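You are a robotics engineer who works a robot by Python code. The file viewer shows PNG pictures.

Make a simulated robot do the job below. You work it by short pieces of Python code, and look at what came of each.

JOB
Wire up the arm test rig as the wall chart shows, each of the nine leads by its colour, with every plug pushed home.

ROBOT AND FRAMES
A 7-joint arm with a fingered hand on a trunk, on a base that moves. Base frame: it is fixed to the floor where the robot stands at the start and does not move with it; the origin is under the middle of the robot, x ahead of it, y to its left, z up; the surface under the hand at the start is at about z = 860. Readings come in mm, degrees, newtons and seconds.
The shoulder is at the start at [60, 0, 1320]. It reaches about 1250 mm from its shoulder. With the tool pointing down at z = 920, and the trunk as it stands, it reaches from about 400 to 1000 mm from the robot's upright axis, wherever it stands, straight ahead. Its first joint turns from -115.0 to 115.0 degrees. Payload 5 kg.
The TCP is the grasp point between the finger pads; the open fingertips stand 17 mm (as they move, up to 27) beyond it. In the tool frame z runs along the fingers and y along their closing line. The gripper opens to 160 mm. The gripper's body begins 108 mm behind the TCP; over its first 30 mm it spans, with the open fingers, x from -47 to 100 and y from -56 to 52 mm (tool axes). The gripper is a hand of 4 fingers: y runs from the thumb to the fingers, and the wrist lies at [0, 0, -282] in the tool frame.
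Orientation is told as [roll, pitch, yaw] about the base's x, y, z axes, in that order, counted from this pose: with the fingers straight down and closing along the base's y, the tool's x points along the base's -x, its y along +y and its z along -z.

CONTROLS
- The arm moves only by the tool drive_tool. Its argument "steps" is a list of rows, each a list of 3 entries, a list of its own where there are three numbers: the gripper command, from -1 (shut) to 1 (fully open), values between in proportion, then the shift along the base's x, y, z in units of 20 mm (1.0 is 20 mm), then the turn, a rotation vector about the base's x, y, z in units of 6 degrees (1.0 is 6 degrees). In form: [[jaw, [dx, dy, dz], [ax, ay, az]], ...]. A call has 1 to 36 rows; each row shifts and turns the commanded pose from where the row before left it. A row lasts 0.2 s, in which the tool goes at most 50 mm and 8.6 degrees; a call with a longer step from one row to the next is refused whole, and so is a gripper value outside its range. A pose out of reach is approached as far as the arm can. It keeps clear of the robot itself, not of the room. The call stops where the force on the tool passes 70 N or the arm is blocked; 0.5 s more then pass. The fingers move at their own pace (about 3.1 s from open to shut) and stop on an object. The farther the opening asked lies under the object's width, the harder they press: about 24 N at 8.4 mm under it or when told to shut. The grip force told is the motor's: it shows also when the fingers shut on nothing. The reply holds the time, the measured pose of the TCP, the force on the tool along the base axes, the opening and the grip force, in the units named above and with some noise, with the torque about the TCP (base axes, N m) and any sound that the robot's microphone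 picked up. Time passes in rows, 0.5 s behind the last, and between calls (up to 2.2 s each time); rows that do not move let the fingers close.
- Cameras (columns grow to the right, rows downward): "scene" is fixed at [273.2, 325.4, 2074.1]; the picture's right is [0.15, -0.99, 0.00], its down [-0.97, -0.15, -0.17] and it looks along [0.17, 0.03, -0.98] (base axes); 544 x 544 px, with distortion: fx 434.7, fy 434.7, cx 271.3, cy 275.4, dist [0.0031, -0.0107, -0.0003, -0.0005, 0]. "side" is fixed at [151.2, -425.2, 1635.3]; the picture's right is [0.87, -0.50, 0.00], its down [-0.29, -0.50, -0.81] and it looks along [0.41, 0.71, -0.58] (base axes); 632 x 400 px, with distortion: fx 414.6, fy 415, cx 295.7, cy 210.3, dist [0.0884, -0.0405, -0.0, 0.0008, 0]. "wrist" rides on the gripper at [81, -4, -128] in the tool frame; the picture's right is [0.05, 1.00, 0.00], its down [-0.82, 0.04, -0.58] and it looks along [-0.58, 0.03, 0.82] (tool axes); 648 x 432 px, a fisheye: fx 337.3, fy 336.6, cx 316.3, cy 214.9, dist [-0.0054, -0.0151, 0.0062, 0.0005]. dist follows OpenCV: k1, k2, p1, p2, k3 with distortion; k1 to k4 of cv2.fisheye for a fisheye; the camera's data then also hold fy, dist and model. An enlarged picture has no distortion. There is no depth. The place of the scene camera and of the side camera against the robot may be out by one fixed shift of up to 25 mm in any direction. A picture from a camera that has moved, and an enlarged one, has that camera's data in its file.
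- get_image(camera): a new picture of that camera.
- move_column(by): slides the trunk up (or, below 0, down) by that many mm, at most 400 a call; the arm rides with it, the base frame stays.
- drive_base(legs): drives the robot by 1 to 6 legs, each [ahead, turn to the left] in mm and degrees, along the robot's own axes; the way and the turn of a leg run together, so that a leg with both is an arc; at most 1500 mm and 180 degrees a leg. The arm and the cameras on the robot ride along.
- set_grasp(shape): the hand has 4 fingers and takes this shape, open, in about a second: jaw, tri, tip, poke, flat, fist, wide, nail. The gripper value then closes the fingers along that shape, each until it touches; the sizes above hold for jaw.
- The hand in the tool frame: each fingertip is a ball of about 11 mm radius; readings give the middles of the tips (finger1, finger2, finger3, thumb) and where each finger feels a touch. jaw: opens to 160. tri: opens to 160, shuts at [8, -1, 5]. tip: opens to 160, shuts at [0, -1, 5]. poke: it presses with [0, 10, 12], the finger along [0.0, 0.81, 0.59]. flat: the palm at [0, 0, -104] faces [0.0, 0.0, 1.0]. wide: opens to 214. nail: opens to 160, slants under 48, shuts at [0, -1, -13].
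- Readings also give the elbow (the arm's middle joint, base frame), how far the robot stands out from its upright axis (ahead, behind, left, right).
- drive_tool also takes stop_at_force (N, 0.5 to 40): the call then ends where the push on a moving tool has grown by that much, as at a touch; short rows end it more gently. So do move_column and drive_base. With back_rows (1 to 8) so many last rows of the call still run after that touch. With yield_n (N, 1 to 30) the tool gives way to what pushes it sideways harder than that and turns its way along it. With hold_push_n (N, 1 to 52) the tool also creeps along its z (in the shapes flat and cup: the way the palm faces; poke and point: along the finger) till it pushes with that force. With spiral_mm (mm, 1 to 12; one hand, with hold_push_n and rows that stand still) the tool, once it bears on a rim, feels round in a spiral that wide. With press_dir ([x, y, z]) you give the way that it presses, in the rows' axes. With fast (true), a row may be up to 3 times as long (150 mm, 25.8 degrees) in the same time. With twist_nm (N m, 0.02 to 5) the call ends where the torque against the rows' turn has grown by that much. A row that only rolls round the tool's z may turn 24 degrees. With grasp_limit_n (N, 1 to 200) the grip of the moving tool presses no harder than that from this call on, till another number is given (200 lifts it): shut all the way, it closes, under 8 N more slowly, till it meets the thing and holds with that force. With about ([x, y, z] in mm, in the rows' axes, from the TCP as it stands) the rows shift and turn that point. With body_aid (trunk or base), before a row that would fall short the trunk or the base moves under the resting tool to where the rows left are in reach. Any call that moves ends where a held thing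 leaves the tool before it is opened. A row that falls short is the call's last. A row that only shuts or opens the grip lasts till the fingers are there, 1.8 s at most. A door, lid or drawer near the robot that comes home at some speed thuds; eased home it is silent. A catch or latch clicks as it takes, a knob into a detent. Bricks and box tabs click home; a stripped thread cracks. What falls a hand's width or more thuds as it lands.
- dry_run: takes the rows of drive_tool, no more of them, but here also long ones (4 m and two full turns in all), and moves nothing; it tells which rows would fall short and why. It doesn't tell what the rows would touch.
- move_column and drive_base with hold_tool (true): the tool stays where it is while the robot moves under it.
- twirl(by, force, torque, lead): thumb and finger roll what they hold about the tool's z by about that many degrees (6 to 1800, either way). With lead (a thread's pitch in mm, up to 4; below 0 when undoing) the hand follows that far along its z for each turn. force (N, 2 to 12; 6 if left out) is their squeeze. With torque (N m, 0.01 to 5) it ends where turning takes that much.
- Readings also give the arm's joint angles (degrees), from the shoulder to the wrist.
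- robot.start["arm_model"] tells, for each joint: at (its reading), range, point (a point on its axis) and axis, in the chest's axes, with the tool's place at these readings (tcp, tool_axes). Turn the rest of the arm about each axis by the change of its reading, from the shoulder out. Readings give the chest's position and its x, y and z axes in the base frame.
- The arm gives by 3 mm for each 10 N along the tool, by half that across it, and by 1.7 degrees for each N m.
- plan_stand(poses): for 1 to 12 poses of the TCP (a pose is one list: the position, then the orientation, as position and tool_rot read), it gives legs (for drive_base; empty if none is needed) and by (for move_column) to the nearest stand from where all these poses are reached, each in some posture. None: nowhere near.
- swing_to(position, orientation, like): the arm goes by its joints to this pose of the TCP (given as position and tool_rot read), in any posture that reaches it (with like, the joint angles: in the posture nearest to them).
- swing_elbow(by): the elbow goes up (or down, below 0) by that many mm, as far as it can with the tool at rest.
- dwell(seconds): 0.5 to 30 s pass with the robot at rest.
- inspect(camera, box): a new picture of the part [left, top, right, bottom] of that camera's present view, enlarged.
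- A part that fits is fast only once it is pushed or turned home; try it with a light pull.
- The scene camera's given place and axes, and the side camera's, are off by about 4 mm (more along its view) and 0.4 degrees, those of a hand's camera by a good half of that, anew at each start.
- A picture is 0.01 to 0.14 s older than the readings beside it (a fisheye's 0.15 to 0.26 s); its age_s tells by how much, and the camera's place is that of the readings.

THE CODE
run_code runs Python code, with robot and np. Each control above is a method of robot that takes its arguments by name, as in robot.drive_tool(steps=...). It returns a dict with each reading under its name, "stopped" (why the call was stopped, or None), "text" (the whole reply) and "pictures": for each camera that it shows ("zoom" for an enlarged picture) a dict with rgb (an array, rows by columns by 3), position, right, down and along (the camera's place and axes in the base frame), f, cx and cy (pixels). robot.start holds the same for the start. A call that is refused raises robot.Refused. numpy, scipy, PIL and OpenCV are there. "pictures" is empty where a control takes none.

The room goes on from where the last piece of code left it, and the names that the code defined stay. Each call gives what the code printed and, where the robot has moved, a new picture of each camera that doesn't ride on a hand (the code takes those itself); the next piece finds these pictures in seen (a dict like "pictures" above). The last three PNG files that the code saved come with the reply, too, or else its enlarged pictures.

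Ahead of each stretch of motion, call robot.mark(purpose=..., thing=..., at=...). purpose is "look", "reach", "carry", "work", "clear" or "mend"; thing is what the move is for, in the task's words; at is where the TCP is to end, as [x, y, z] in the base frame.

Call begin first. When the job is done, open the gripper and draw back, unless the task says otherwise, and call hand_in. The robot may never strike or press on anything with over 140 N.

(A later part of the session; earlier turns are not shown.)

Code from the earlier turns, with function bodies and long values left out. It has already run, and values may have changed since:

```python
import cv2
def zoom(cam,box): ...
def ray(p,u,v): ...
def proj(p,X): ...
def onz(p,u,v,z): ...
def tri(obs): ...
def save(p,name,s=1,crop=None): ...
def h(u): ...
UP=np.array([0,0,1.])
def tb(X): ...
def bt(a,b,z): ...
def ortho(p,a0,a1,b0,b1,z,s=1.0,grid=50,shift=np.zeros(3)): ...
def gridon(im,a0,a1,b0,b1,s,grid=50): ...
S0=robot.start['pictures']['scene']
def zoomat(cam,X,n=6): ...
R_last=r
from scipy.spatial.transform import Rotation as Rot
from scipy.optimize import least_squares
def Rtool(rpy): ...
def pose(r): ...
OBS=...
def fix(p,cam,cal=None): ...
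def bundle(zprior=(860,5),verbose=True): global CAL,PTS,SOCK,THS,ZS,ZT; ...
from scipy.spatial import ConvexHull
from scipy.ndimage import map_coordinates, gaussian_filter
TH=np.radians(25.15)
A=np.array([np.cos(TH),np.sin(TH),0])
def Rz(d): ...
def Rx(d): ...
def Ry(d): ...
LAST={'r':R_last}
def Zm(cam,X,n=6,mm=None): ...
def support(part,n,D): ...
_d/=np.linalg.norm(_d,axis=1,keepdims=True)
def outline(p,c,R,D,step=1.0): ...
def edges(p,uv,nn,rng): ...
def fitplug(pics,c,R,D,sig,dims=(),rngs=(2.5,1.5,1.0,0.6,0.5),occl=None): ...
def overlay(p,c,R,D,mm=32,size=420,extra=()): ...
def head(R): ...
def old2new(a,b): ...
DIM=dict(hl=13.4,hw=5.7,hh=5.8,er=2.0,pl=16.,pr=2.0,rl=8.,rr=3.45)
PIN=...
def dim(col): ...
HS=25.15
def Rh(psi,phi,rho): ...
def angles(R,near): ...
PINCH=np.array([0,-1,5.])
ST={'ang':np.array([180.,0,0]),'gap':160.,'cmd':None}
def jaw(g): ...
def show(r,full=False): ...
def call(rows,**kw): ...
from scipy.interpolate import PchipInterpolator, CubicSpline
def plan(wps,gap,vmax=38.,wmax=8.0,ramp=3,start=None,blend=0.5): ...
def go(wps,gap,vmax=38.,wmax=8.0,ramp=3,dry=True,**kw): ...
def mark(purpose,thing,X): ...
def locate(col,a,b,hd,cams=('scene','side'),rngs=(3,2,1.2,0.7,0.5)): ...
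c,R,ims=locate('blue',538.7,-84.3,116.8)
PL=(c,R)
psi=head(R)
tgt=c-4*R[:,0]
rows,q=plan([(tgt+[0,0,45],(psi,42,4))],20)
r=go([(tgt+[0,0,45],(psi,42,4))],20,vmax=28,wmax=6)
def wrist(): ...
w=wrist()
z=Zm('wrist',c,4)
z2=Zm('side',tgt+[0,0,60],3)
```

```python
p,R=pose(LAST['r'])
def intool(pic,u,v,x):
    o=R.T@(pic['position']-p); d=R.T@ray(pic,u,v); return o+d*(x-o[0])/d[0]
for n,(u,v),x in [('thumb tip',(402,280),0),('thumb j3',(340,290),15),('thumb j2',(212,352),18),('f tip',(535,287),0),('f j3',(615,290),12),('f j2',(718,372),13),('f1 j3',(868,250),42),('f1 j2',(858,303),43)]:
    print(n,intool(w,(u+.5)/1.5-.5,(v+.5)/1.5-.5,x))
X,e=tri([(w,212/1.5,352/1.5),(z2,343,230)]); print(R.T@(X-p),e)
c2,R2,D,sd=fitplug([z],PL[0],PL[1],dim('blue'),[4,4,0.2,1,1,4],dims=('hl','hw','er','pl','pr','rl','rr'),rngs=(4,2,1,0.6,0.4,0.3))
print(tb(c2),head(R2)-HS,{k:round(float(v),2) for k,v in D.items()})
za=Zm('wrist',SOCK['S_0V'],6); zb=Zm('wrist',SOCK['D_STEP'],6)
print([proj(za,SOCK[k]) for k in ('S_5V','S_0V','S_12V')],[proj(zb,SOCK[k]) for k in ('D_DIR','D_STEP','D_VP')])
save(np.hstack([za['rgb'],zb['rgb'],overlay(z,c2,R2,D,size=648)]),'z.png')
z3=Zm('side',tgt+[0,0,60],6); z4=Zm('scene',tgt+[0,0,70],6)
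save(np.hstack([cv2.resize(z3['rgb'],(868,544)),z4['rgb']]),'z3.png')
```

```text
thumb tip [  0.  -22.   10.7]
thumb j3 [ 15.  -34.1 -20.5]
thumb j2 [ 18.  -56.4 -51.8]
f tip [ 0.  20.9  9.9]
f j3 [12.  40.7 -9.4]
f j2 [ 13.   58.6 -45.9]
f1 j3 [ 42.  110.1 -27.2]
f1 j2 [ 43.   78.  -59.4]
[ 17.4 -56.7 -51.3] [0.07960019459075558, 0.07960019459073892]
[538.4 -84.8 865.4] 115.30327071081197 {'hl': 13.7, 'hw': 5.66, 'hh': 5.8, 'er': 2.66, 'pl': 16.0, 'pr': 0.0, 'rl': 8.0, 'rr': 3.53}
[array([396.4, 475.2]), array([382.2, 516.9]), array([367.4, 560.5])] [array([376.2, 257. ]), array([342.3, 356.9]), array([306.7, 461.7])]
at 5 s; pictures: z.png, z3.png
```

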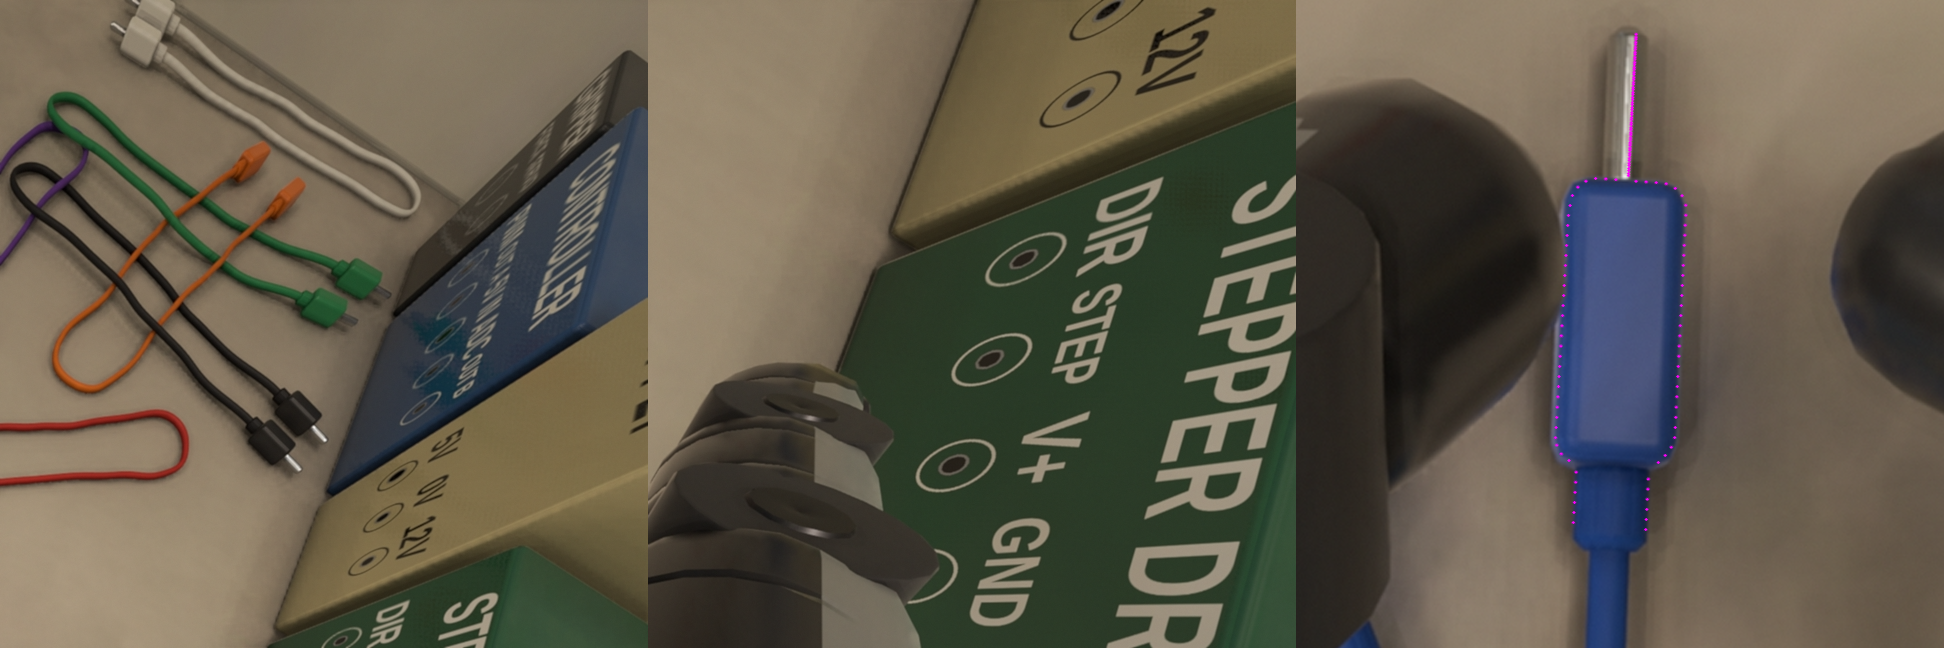

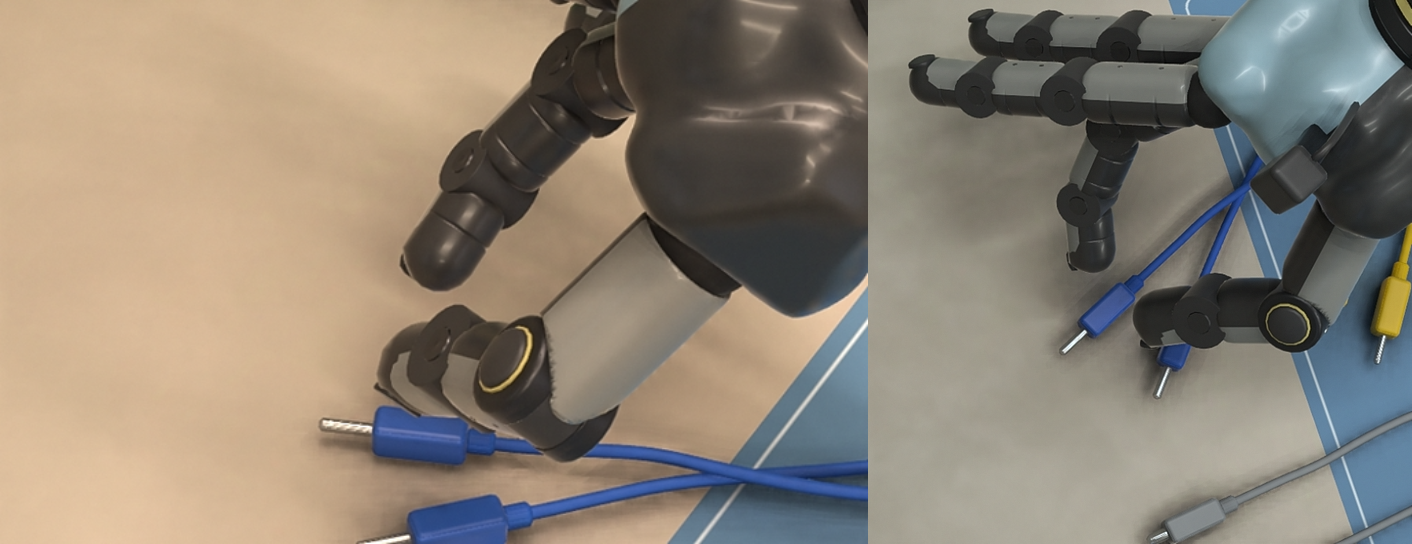

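```python
for n,pic,u,v in [('S_5V',za,397,475),('S_0V',za,383,517.5),('S_12V',za,368,561),('C_OUTB',za,420,408),('C_ADC',za,434,370),('D_DIR',zb,376,259),('D_STEP',zb,343,359),('D_VP',zb,307,464)]:
    OBS.append((n,'wrist',pic['raw'],u,v,1.5))
c,R=c2,R2; psi=head(R); PL=(c,R)
tgt=c-4*R[:,0]-2.0*R[:,1]; tgt[2]=ZT+11.5
r=go([(tgt+[0,0,7],(psi,42,4))],20,vmax=15,ramp=2)
r=call([[jaw(20),[0,0,-0.1],[0,0,0]]]*7,stop_at_force=3); show(r,True)
z=Zm('wrist',c,4); z3=Zm('side',c,6)
save(np.hstack([z['rgb'],cv2.resize(z3['rgb'],(1034,648))]),'z.png')
```

```text
t 6.7 pinch(tb) [542.3 -86.2 878.6] ang [115.4  41.9   4. ] F(tb) [ 0.5 -0.5  0.2] gap 20.3 grip 0.0 stop None
    joints allow a turn about the tool's z of: [280.0, -160.0]
   rows 4 err [0.4 1.3 0.5] [ 0.1 -0.1  0. ] q [16.1, 63.5, 22.0, 105.8, 11.3, 45.3, -62.5]
t 7.8 pinch(tb) [542.5 -86.7 875.9] ang [115.4  41.8   4. ] F(tb) [ 0.4  0.2 -0.1] gap 18.6 grip 0.0 stop stopped in row 3: the force on the tool changed by as much as was asked; the commanded pose now lies on the row's line, as far along as the tool got
time: 7.8
position: [531.0, 150.5, 879.7]
tool_rot: [5.3, 41.7, -35.9]
contact_force: [0.3, 0.4, -0.1]
wrist_torque: [0.0, -0.02, 0.0]
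finger_gap: 18.6
grip_force: 0.0
shape: tip
fingertips: [[30.3, 121.6, -12.0], [0.1, 20.4, 6.0], [-30.6, 122.1, -12.3], [-0.6, -23.0, 3.7]]
joint angles: [16.0, 63.6, 22.0, 105.7, 11.2, 45.2, -62.5]
elbow: [510.6, -113.1, 1502.8]
joints allow a turn about the tool's z of: [280.0, -160.0]
trunk travel left (down, up): [-675.0, 315.0]
robot x, y, heading: [1.9, 1.6, 0.3]
stands out: [729.0, 310.0, 350.0, 350.0]
chest position: [-0.3, 0.4, 1319.9]
chest axes: [[1.0, 0.0, -0.0001], [0.0, 1.0, 0.0], [0.0001, 0.0, 1.0]]
stopped in row 3: the force on the tool changed by as much as was asked; the commanded pose now lies on the row's line, as far along as the tool got
at 8 s; pictures: scene, side, z.png
```

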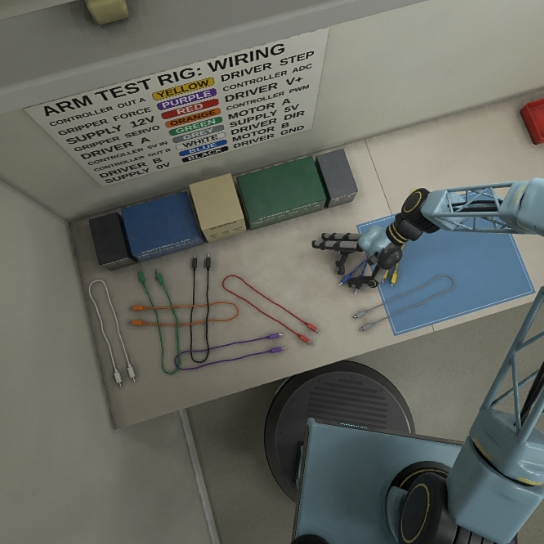

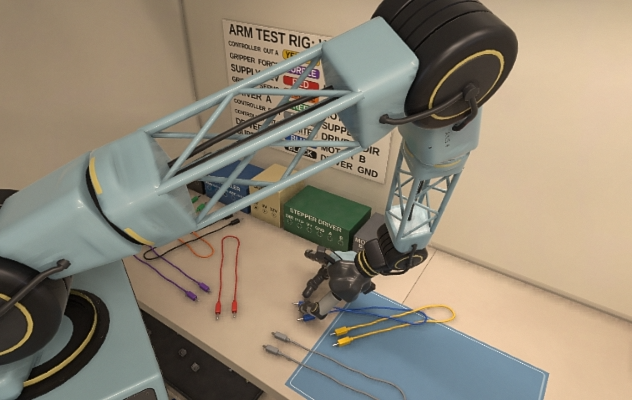

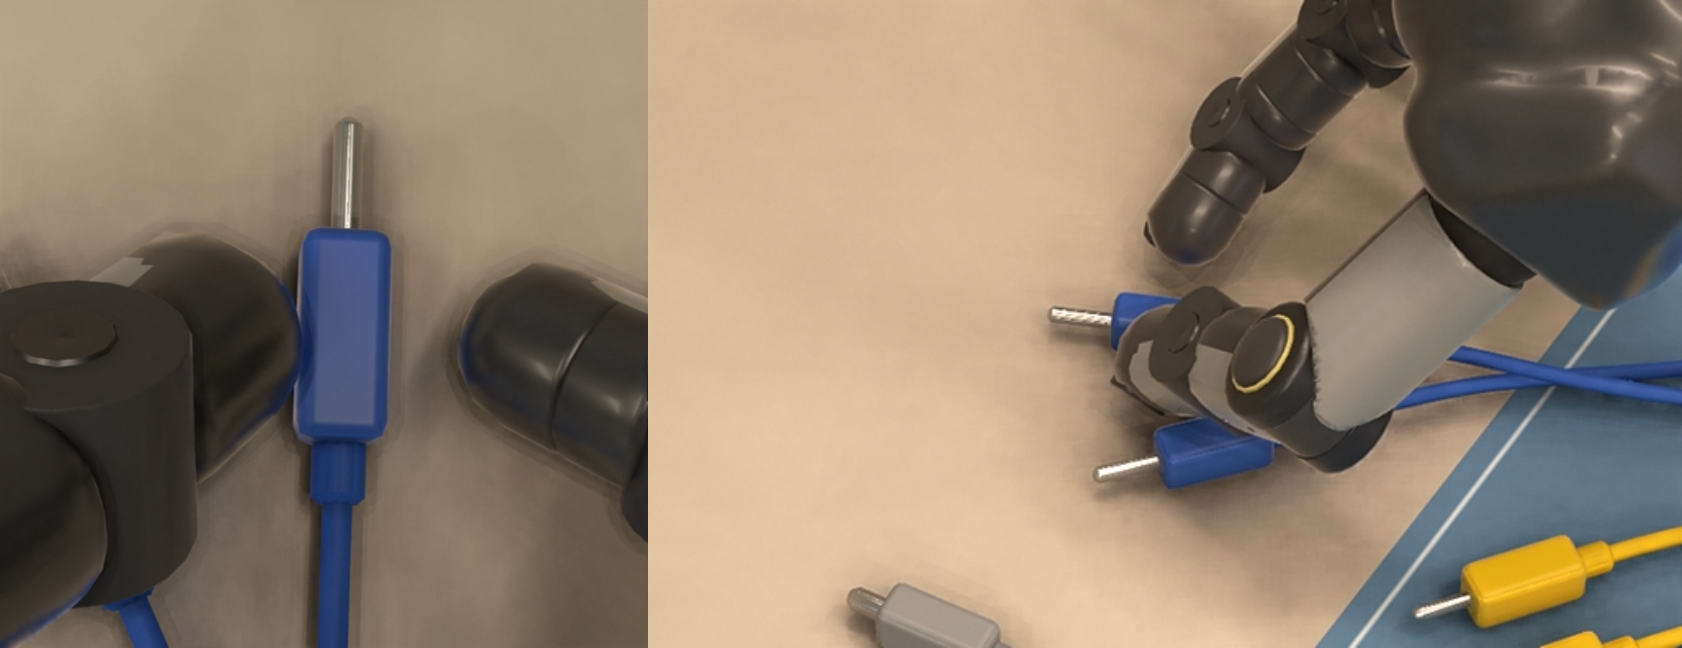

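```python
c3,R3,D,sd=fitplug([z],PL[0],PL[1],dim('blue'),[4,4,0.2,1,1,4],rngs=(2,1,0.6,0.4,0.3)); print(tb(c3),head(R3)-HS)
c4,R4,D,sd=fitplug([z3],bt(515.7,-112.3,865.4),Rz(140.1+25),dim('blue'),[4,4,0.2,1,1,4],rngs=(2,1,0.6,0.4,0.3)); print(tb(c4),head(R4)-HS)
r=call([[jaw(20),[0,0,-0.075],[0,0,0]]]*5,stop_at_force=5); show(r); print(r['wrist_torque'],r['fingertips'])
z=Zm('wrist',c,4); z3=Zm('side',c,6)
save(np.hstack([z['rgb'],cv2.resize(z3['rgb'],(1034,648))]),'z.png')
```

```text
[539.8 -84.4 865.5] 116.67029051851719
[ 515.1 -113.4  865.4] 137.8391516652748
t 8.9 pinch(tb) [541.6 -87.8 876.8] ang [115.4  41.8   4. ] F(tb) [-0.6  0.1  1.8] gap 19.8 grip 0.0 stop stopped in row 3: the force on the tool changed by as much as was asked; the commanded pose now lies on the row's line, as far along as the tool got
    touch: [-, -, -, [-8.7, -26.7, 15.3]]
    joints allow a turn about the tool's z of: [280.0, -160.0]
    stopped in row 3: the force on the tool changed by as much as was asked; the commanded pose now lies on the row's line, as far along as the tool got
[-0.02, 0.03, 0.04] [[30.0, 124.3, -14.8], [0.1, 20.4, 6.0], [-30.4, 124.6, -15.3], [-0.6, -23.0, 3.7]]
at 9 s; pictures: scene, side, z.png
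```

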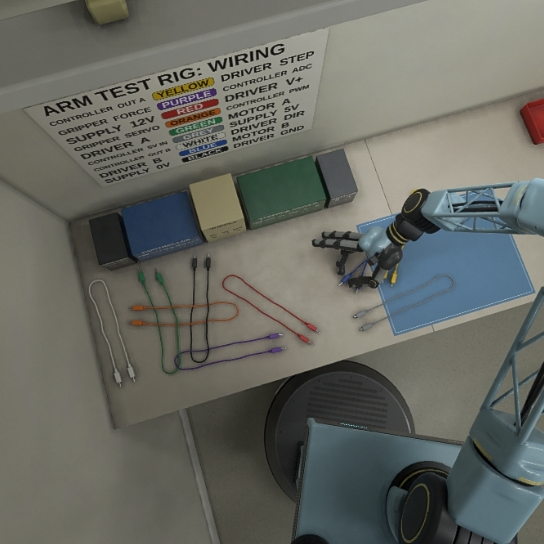

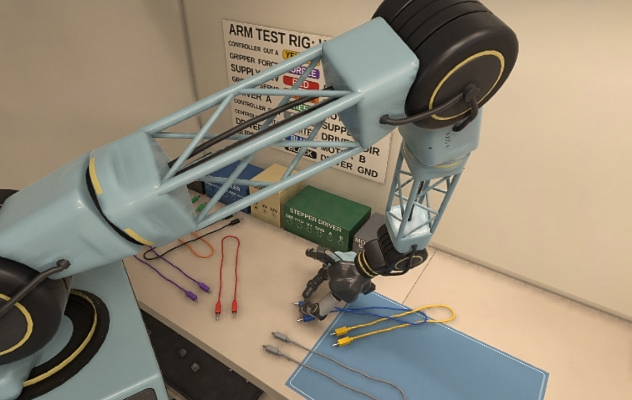

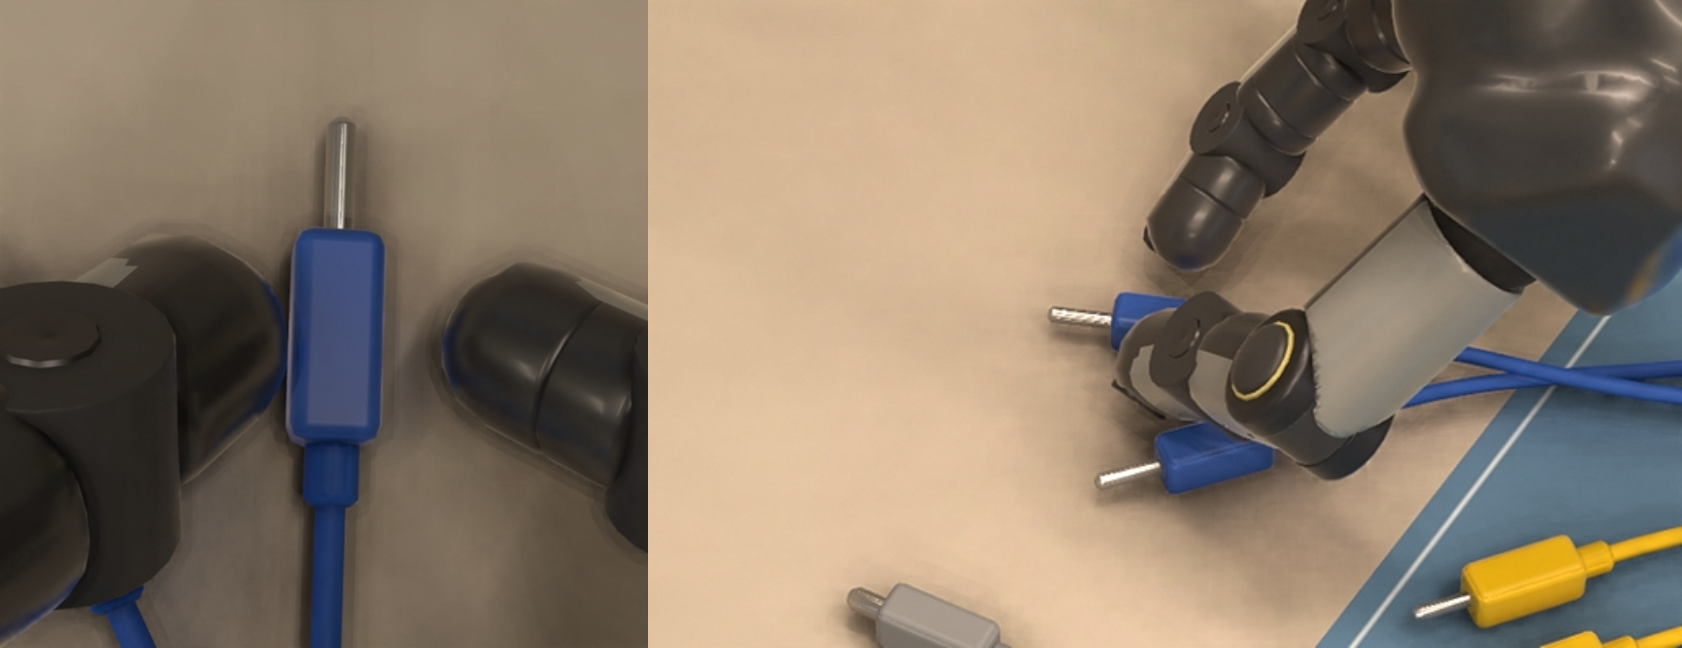

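```python
r=call([[-1,[0,0,0],[0,0,0]]]*4,hold_push_n=3,press_dir=[0,0,-1]); show(r,True)
z=Zm('wrist',c,4); z3=Zm('side',c,6)
save(np.hstack([z['rgb'],cv2.resize(z3['rgb'],(1034,648))]),'z.png')
print(r.keys())
```

```text
t 11.2 pinch(tb) [541.2 -87.  879.7] ang [115.3  41.8   4.3] F(tb) [0.5 0.8 5.9] gap 4.4 grip 24.0 stop None
time: 11.2
position: [529.9, 149.7, 883.5]
tool_rot: [5.7, 41.7, -35.8]
contact_force: [0.1, 0.9, 5.9]
mean force: [-0.86, 0.08, 6.7]
wrist_torque: [0.1, -0.12, 0.0]
finger_gap: 4.4
grip_force: 24.0
shape: tip
fingertips: [[29.4, 97.5, 4.5], [0.6, 5.8, 4.2], [-30.3, 101.4, 2.1], [-0.5, -10.1, 2.3]]
touch: [-, -, [-36.3, 100.7, 9.3], -]
joint angles: [16.4, 63.4, 22.2, 106.0, 11.2, 45.1, -62.7]
elbow: [510.8, -114.5, 1507.5]
joints allow a turn about the tool's z of: [280.0, -160.0]
trunk travel left (down, up): [-675.0, 315.0]
robot x, y, heading: [1.9, 1.6, 0.3]
stands out: [728.0, 310.0, 350.0, 350.0]
chest position: [-0.5, 0.4, 1319.9]
chest axes: [[1.0, 0.0, 0.0001], [0.0, 1.0, 0.0], [-0.0001, 0.0, 1.0]]
dict_keys(['stopped', 'text', 'time', 'position', 'tool_rot', 'contact_force', 'mean force', 'wrist_torque', 'finger_gap', 'grip_force', 'shape', 'fingertips', 'touch', 'joint angles', 'elbow', "joints allow a turn about the tool's z of", 'trunk travel left (down, up)', 'robot x, y, heading', 'stands out', 'chest position', 'chest axes', 'pictures'])
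at 11 s; pictures: scene, side, z.png
```

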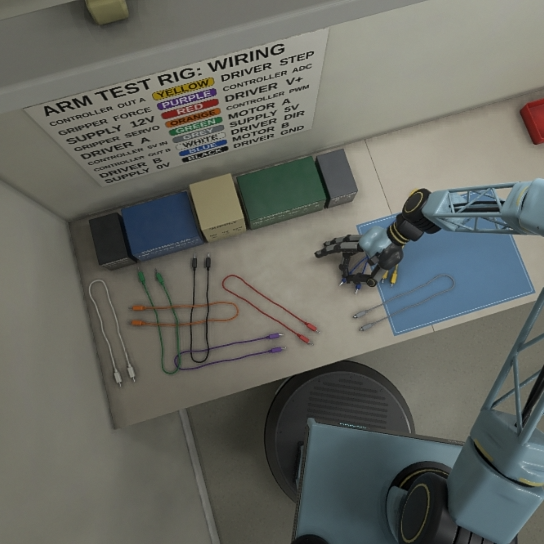

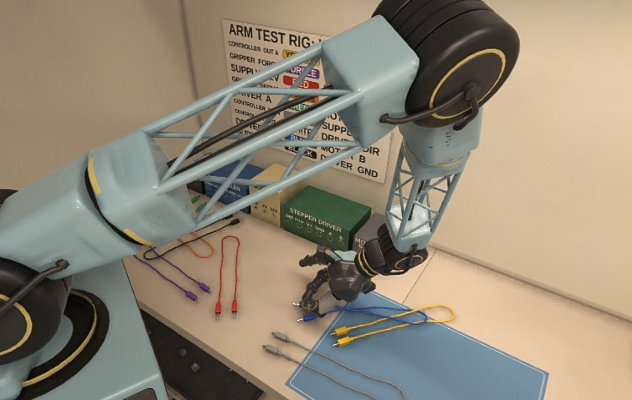

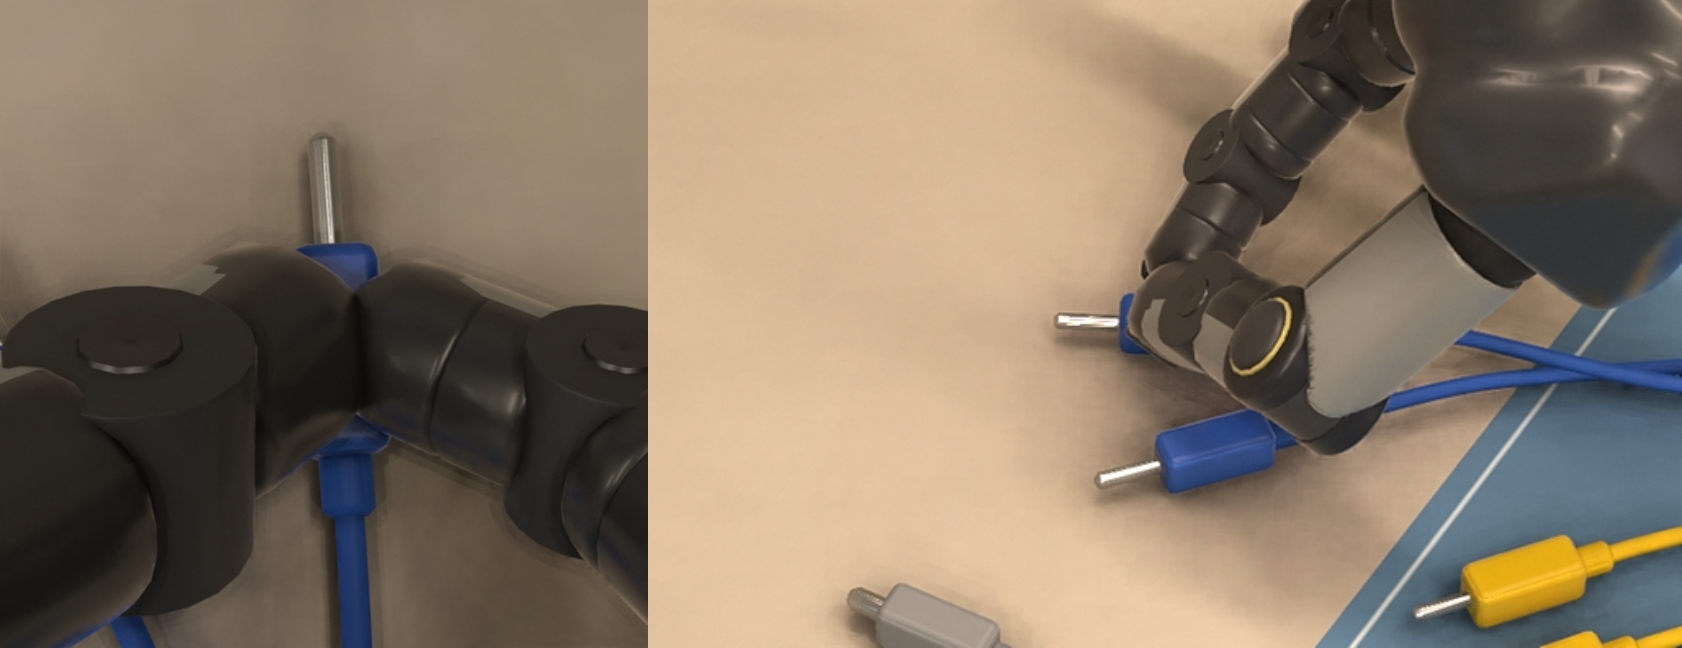

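```python
mark('mend','blue lead, first plug',tgt)
tgt=c-5*R[:,0]-1.0*R[:,1]; tgt[2]=ZT+13.5
r=go([(tgt+[0,0,7],(psi+2,22,0.5))],20,vmax=10,wmax=5,ramp=2); print(r['fingertips'])
z=Zm('wrist',c,4); z3=Zm('side',c,6)
c3,R3,D,sd=fitplug([z],PL[0],Rz(psi+3),dim('blue'),[4,4,0.2,1,1,4],rngs=(3,2,1,0.6,0.4,0.3)); print(tb(c3),head(R3)-HS)
save(np.hstack([overlay(z,c3,R3,D,mm=40,size=648),cv2.resize(z3['rgb'],(1034,648))]),'z.png')
```

```text
t 12.9 pinch(tb) [541.  -90.4 877.8] ang [117.1  22.2   0.1] F(tb) [-0.1  0.6  0. ] gap 20.2 grip 0.1 stop None
    joints allow a turn about the tool's z of: [270.0, -180.0]
   rows 6 err [-0.5 -1.5 -2.4] [-0.2  0.2 -0.4] q [4.1, 54.2, 14.6, 115.3, 7.6, 27.7, -53.2]
[[30.0, 125.3, -15.6], [-0.9, 21.0, 7.3], [-29.9, 122.9, -13.8], [-1.0, -23.1, 3.7]]
[541.2 -86.9 865.4] 122.08908854459372
at 13 s; pictures: scene, side, z.png
```

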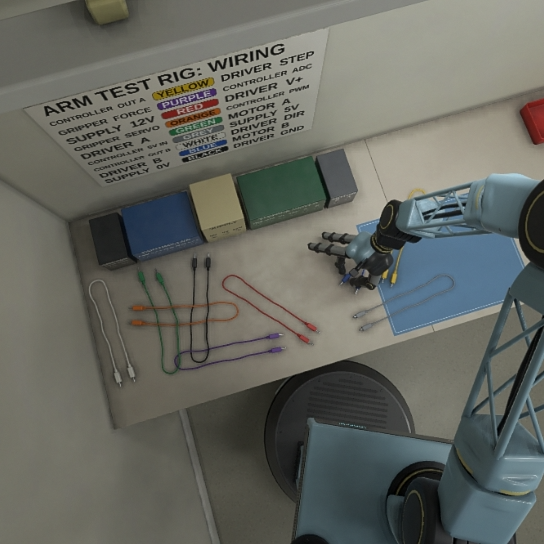

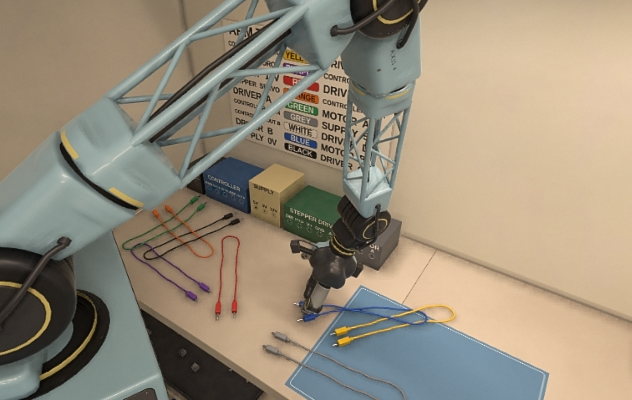

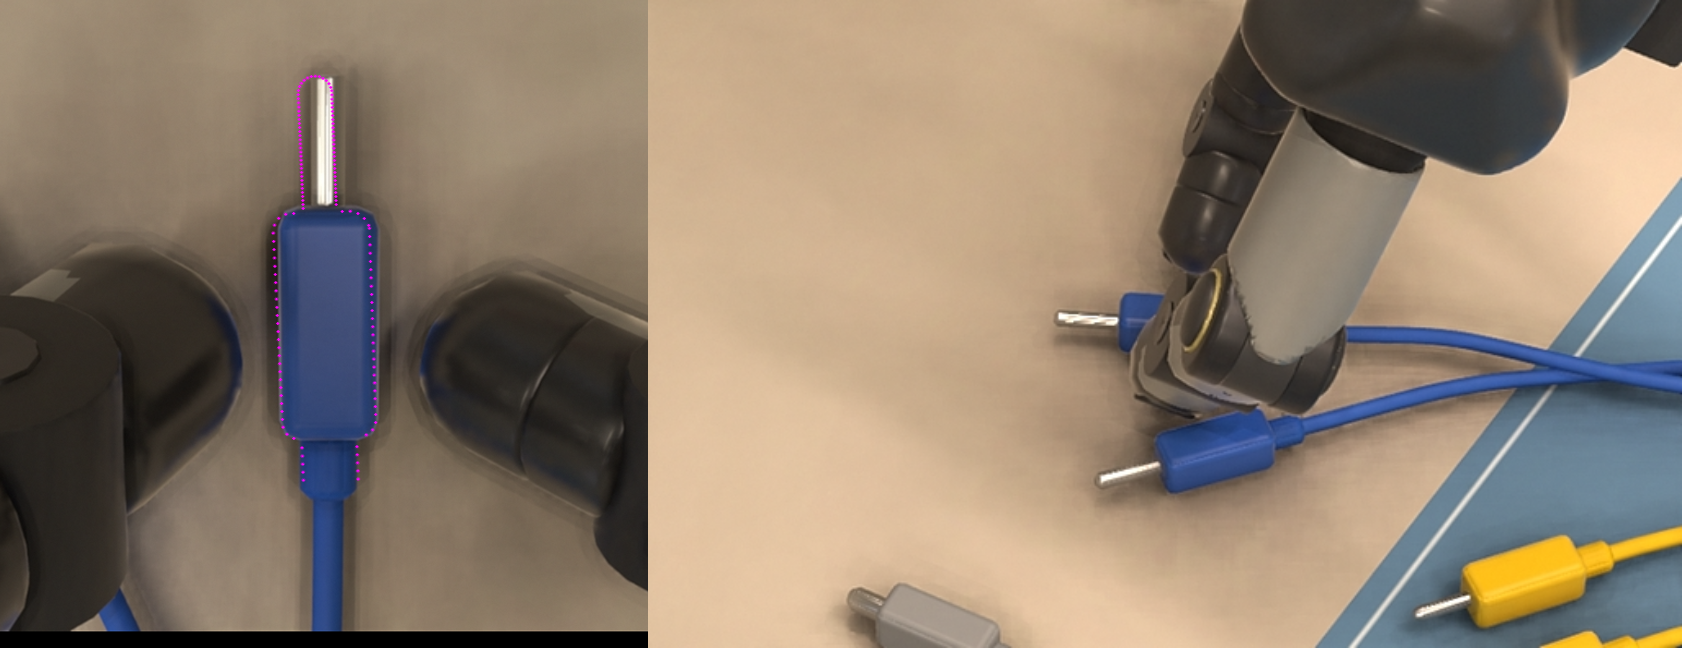

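```python
r=call([[jaw(20),[0,0,-0.075],[0,0,0.2]]]*2+[[jaw(20),[0,0,-0.05],[0,0,0]]]*5,stop_at_force=4); show(r); print(r['fingertips'])
r=call([[-1,[0,0,0],[0,0,0]]]*3,hold_push_n=3,press_dir=[0,0,-1],grasp_limit_n=6); show(r,True)
z=Zm('wrist',c,4); z3=Zm('side',c,6)
save(np.hstack([z['rgb'],cv2.resize(z3['rgb'],(1034,648))]),'z.png')
```

```text
t 14.4 pinch(tb) [541.2 -90.1 875.2] ang [119.4  22.2   0.1] F(tb) [-0.1 -0.   1.1] gap 20.4 grip 0.0 stop stopped in row 5: the force on the tool changed by as much as was asked; the commanded pose now lies on the row's line, as far along as the tool got
    touch: [-, -, -, [-8.5, -25.0, 19.1]]
    joints allow a turn about the tool's z of: [280.0, -180.0]
    stopped in row 5: the force on the tool changed by as much as was asked; the commanded pose now lies on the row's line, as far along as the tool got
[[30.0, 125.3, -15.6], [-0.9, 21.0, 7.3], [-29.9, 122.9, -13.8], [-1.0, -23.1, 3.7]]
t 16.3 pinch(tb) [541.2 -90.1 876.4] ang [119.4  22.2   0.1] F(tb) [-0.6  0.1  3.9] gap 5.8 grip 5.6 stop None
time: 16.3
position: [530.3, 148.2, 881.0]
tool_rot: [0.1, 22.2, -35.4]
contact_force: [-0.6, -0.2, 3.9]
mean force: [-0.22, -0.1, 2.32]
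wrist_torque: [0.01, 0.01, -0.02]
finger_gap: 5.8
grip_force: 5.6
shape: tip
fingertips: [[30.4, 106.9, -1.1], [0.3, 14.5, 5.9], [-29.5, 111.2, -2.9], [0.4, -15.6, 4.6]]
touch: [-, [-1.1, 6.0, 8.6], -, [-4.2, -11.3, 11.6]]
joint angles: [3.5, 54.6, 14.4, 114.9, 6.4, 28.2, -54.0]
elbow: [489.8, -14.0, 1577.8]
joints allow a turn about the tool's z of: [280.0, -180.0]
trunk travel left (down, up): [-675.0, 315.0]
robot x, y, heading: [1.9, 1.6, 0.3]
stands out: [666.0, 310.0, 350.0, 350.0]
chest position: [-0.4, 0.5, 1320.0]
chest axes: [[1.0, 0.0001, 0.0], [-0.0001, 1.0, -0.0001], [0.0, 0.0001, 1.0]]
at 16 s; pictures: scene, side, z.png
```

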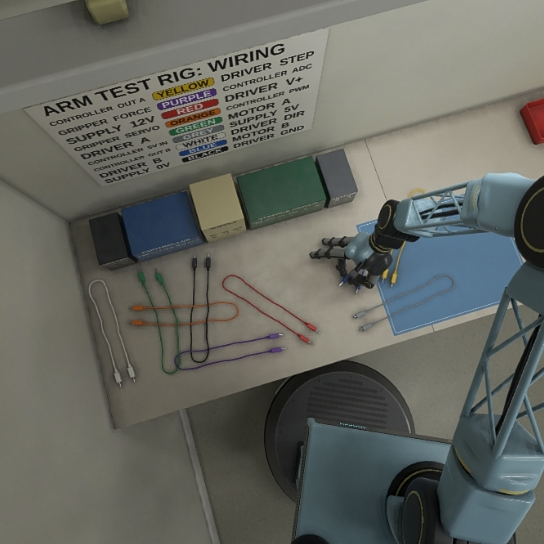

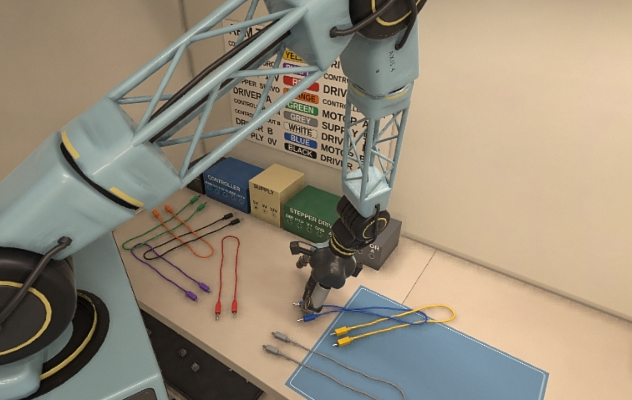

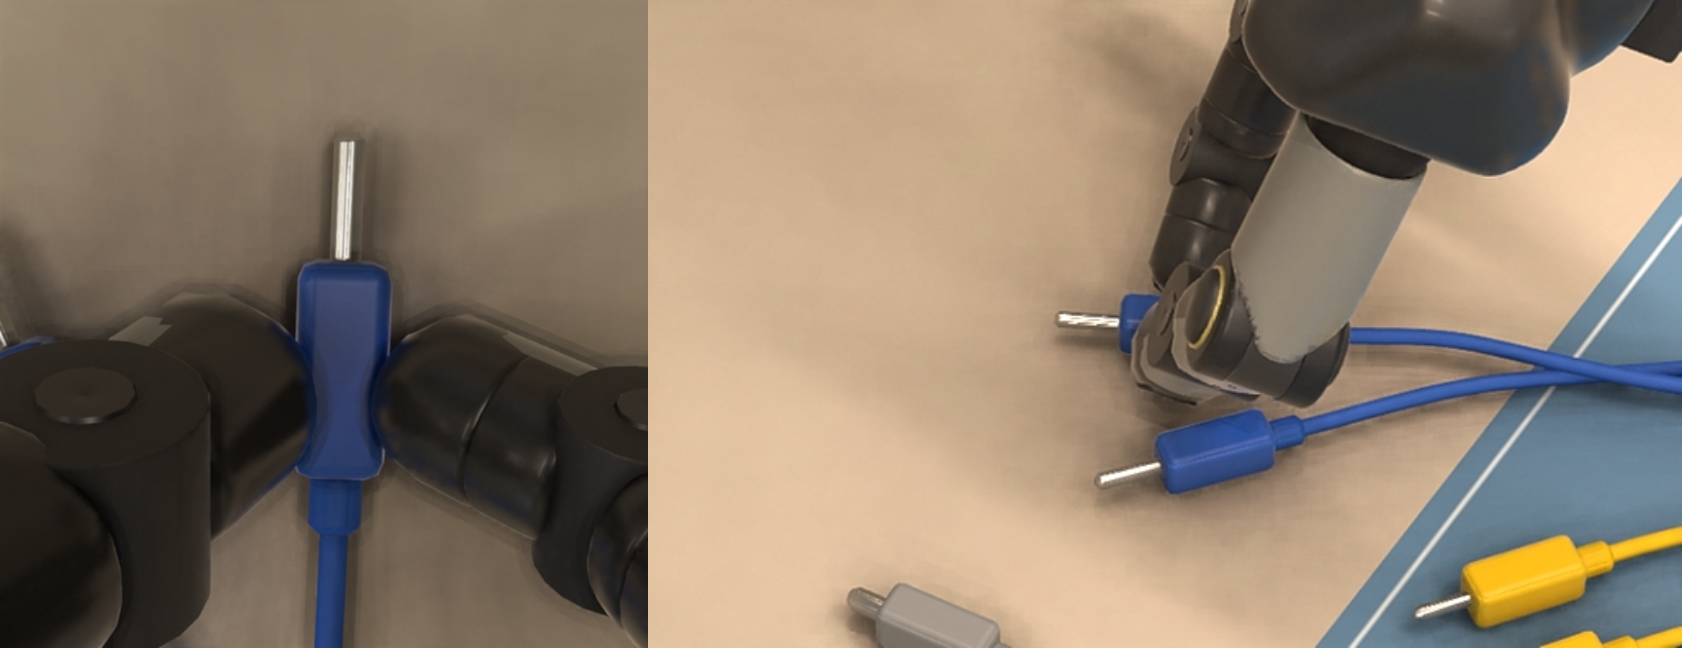

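```python
mark('carry','blue lead, first plug',SOCK['D_B']-35*A)
r=call([[-1,[0,0,0.25],[0,0,0]]]*2); show(r); print(r['fingertips'])
z=Zm('wrist',c+[0,0,10],4)
r=call([[-1,[0,0,0.1],[0,0,0]]]*3,grasp_limit_n=14); show(r); print(r['fingertips'])
z2=Zm('wrist',c+[0,0,15],4); z3=Zm('side',c,6)
save(np.hstack([z['rgb'],z2['rgb'],cv2.resize(z3['rgb'],(1034,648))[:,200:900]]),'z.png')
```

```text
t 17.2 pinch(tb) [542.1 -89.1 884.6] ang [119.4  22.1   0.2] F(tb) [ 0.6  1.2 -0.1] gap 5.7 grip 2.9 stop None
    touch: [-, [-1.0, 5.9, 9.3], -, [-2.0, -6.1, 8.7]]
    joints allow a turn about the tool's z of: [280.0, -180.0]
[[30.4, 106.9, -1.1], [0.3, 14.5, 5.9], [-29.9, 108.9, -3.1], [0.4, -15.6, 4.6]]
t 18.4 pinch(tb) [542.3 -89.2 887.4] ang [119.4  22.2   0.2] F(tb) [ 0.1 -0.3 -0.4] gap 0.0 grip 3.9 stop stopped in row 3: the held thing left the tool; the commanded pose is now the measured one
    joints allow a turn about the tool's z of: [280.0, -180.0]
    stopped in row 3: the held thing left the tool; the commanded pose is now the measured one
[[29.4, 123.2, -14.0], [0.3, 7.7, 7.9], [-30.3, 124.0, -13.7], [0.1, -12.4, 3.6]]
at 18 s; pictures: scene, side, z.png
```

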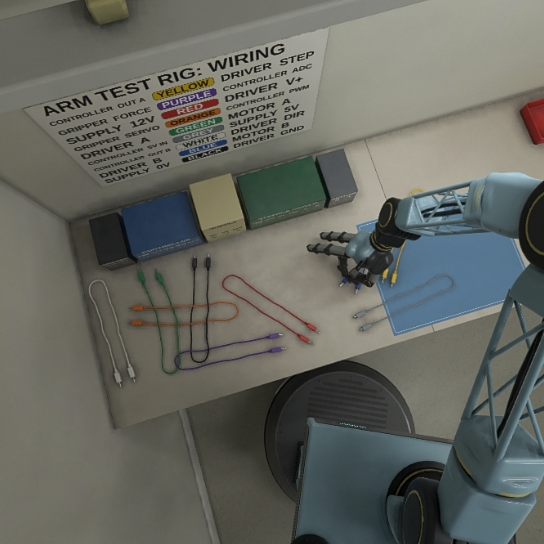

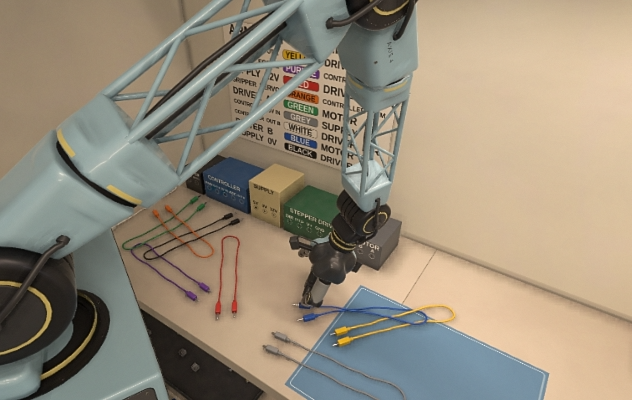

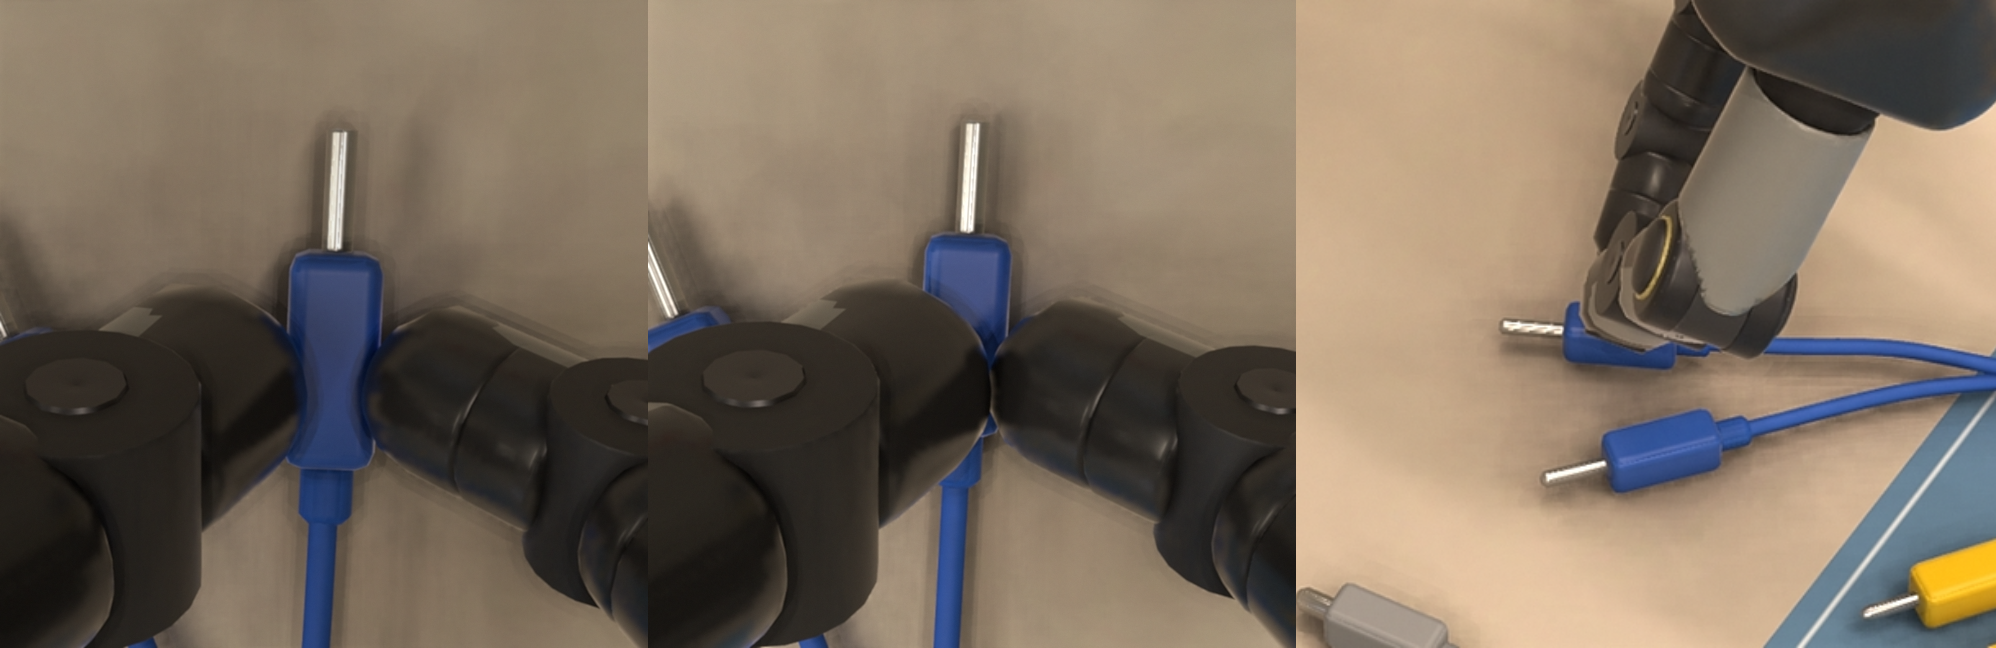

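```python
mark('mend','blue lead, first plug',tgt)
r=call([[jaw(20),[0,0,0.5],[0,0,0]]]*2,grasp_limit_n=200)
LAST['r']=robot.set_grasp(shape='nail')
r=call([[jaw(22),[0,0,0],[0,0,0]]]*3); show(r); print(r['fingertips'])
w=wrist(); save(w,'w.png',1.5)
p,R_=pose(r)
z=Zm('wrist',p+R_@[0,0,-10],3); z3=Zm('side',p,6); z4=Zm('scene',p,6)
save(np.hstack([z['rgb'],cv2.resize(z3['rgb'],(1034,648))[:,200:900],cv2.resize(z4['rgb'],(648,648))]),'z.png')
```

```text
t 23.7 pinch(tb) [542.8 -90.2 910.1] ang [119.4  22.2   0.2] F(tb) [-0.8  1.1 -0.3] gap 21.9 grip 0.1 stop None
    mean force: [-0.05, 0.04, 0.15]
    joints allow a turn about the tool's z of: [280.0, -180.0]
[[29.7, 122.2, -11.9], [-0.4, 21.4, -12.0], [-29.8, 122.1, -12.5], [-0.2, -24.1, -14.0]]
at 24 s; pictures: scene, side, w.png, z.png
```

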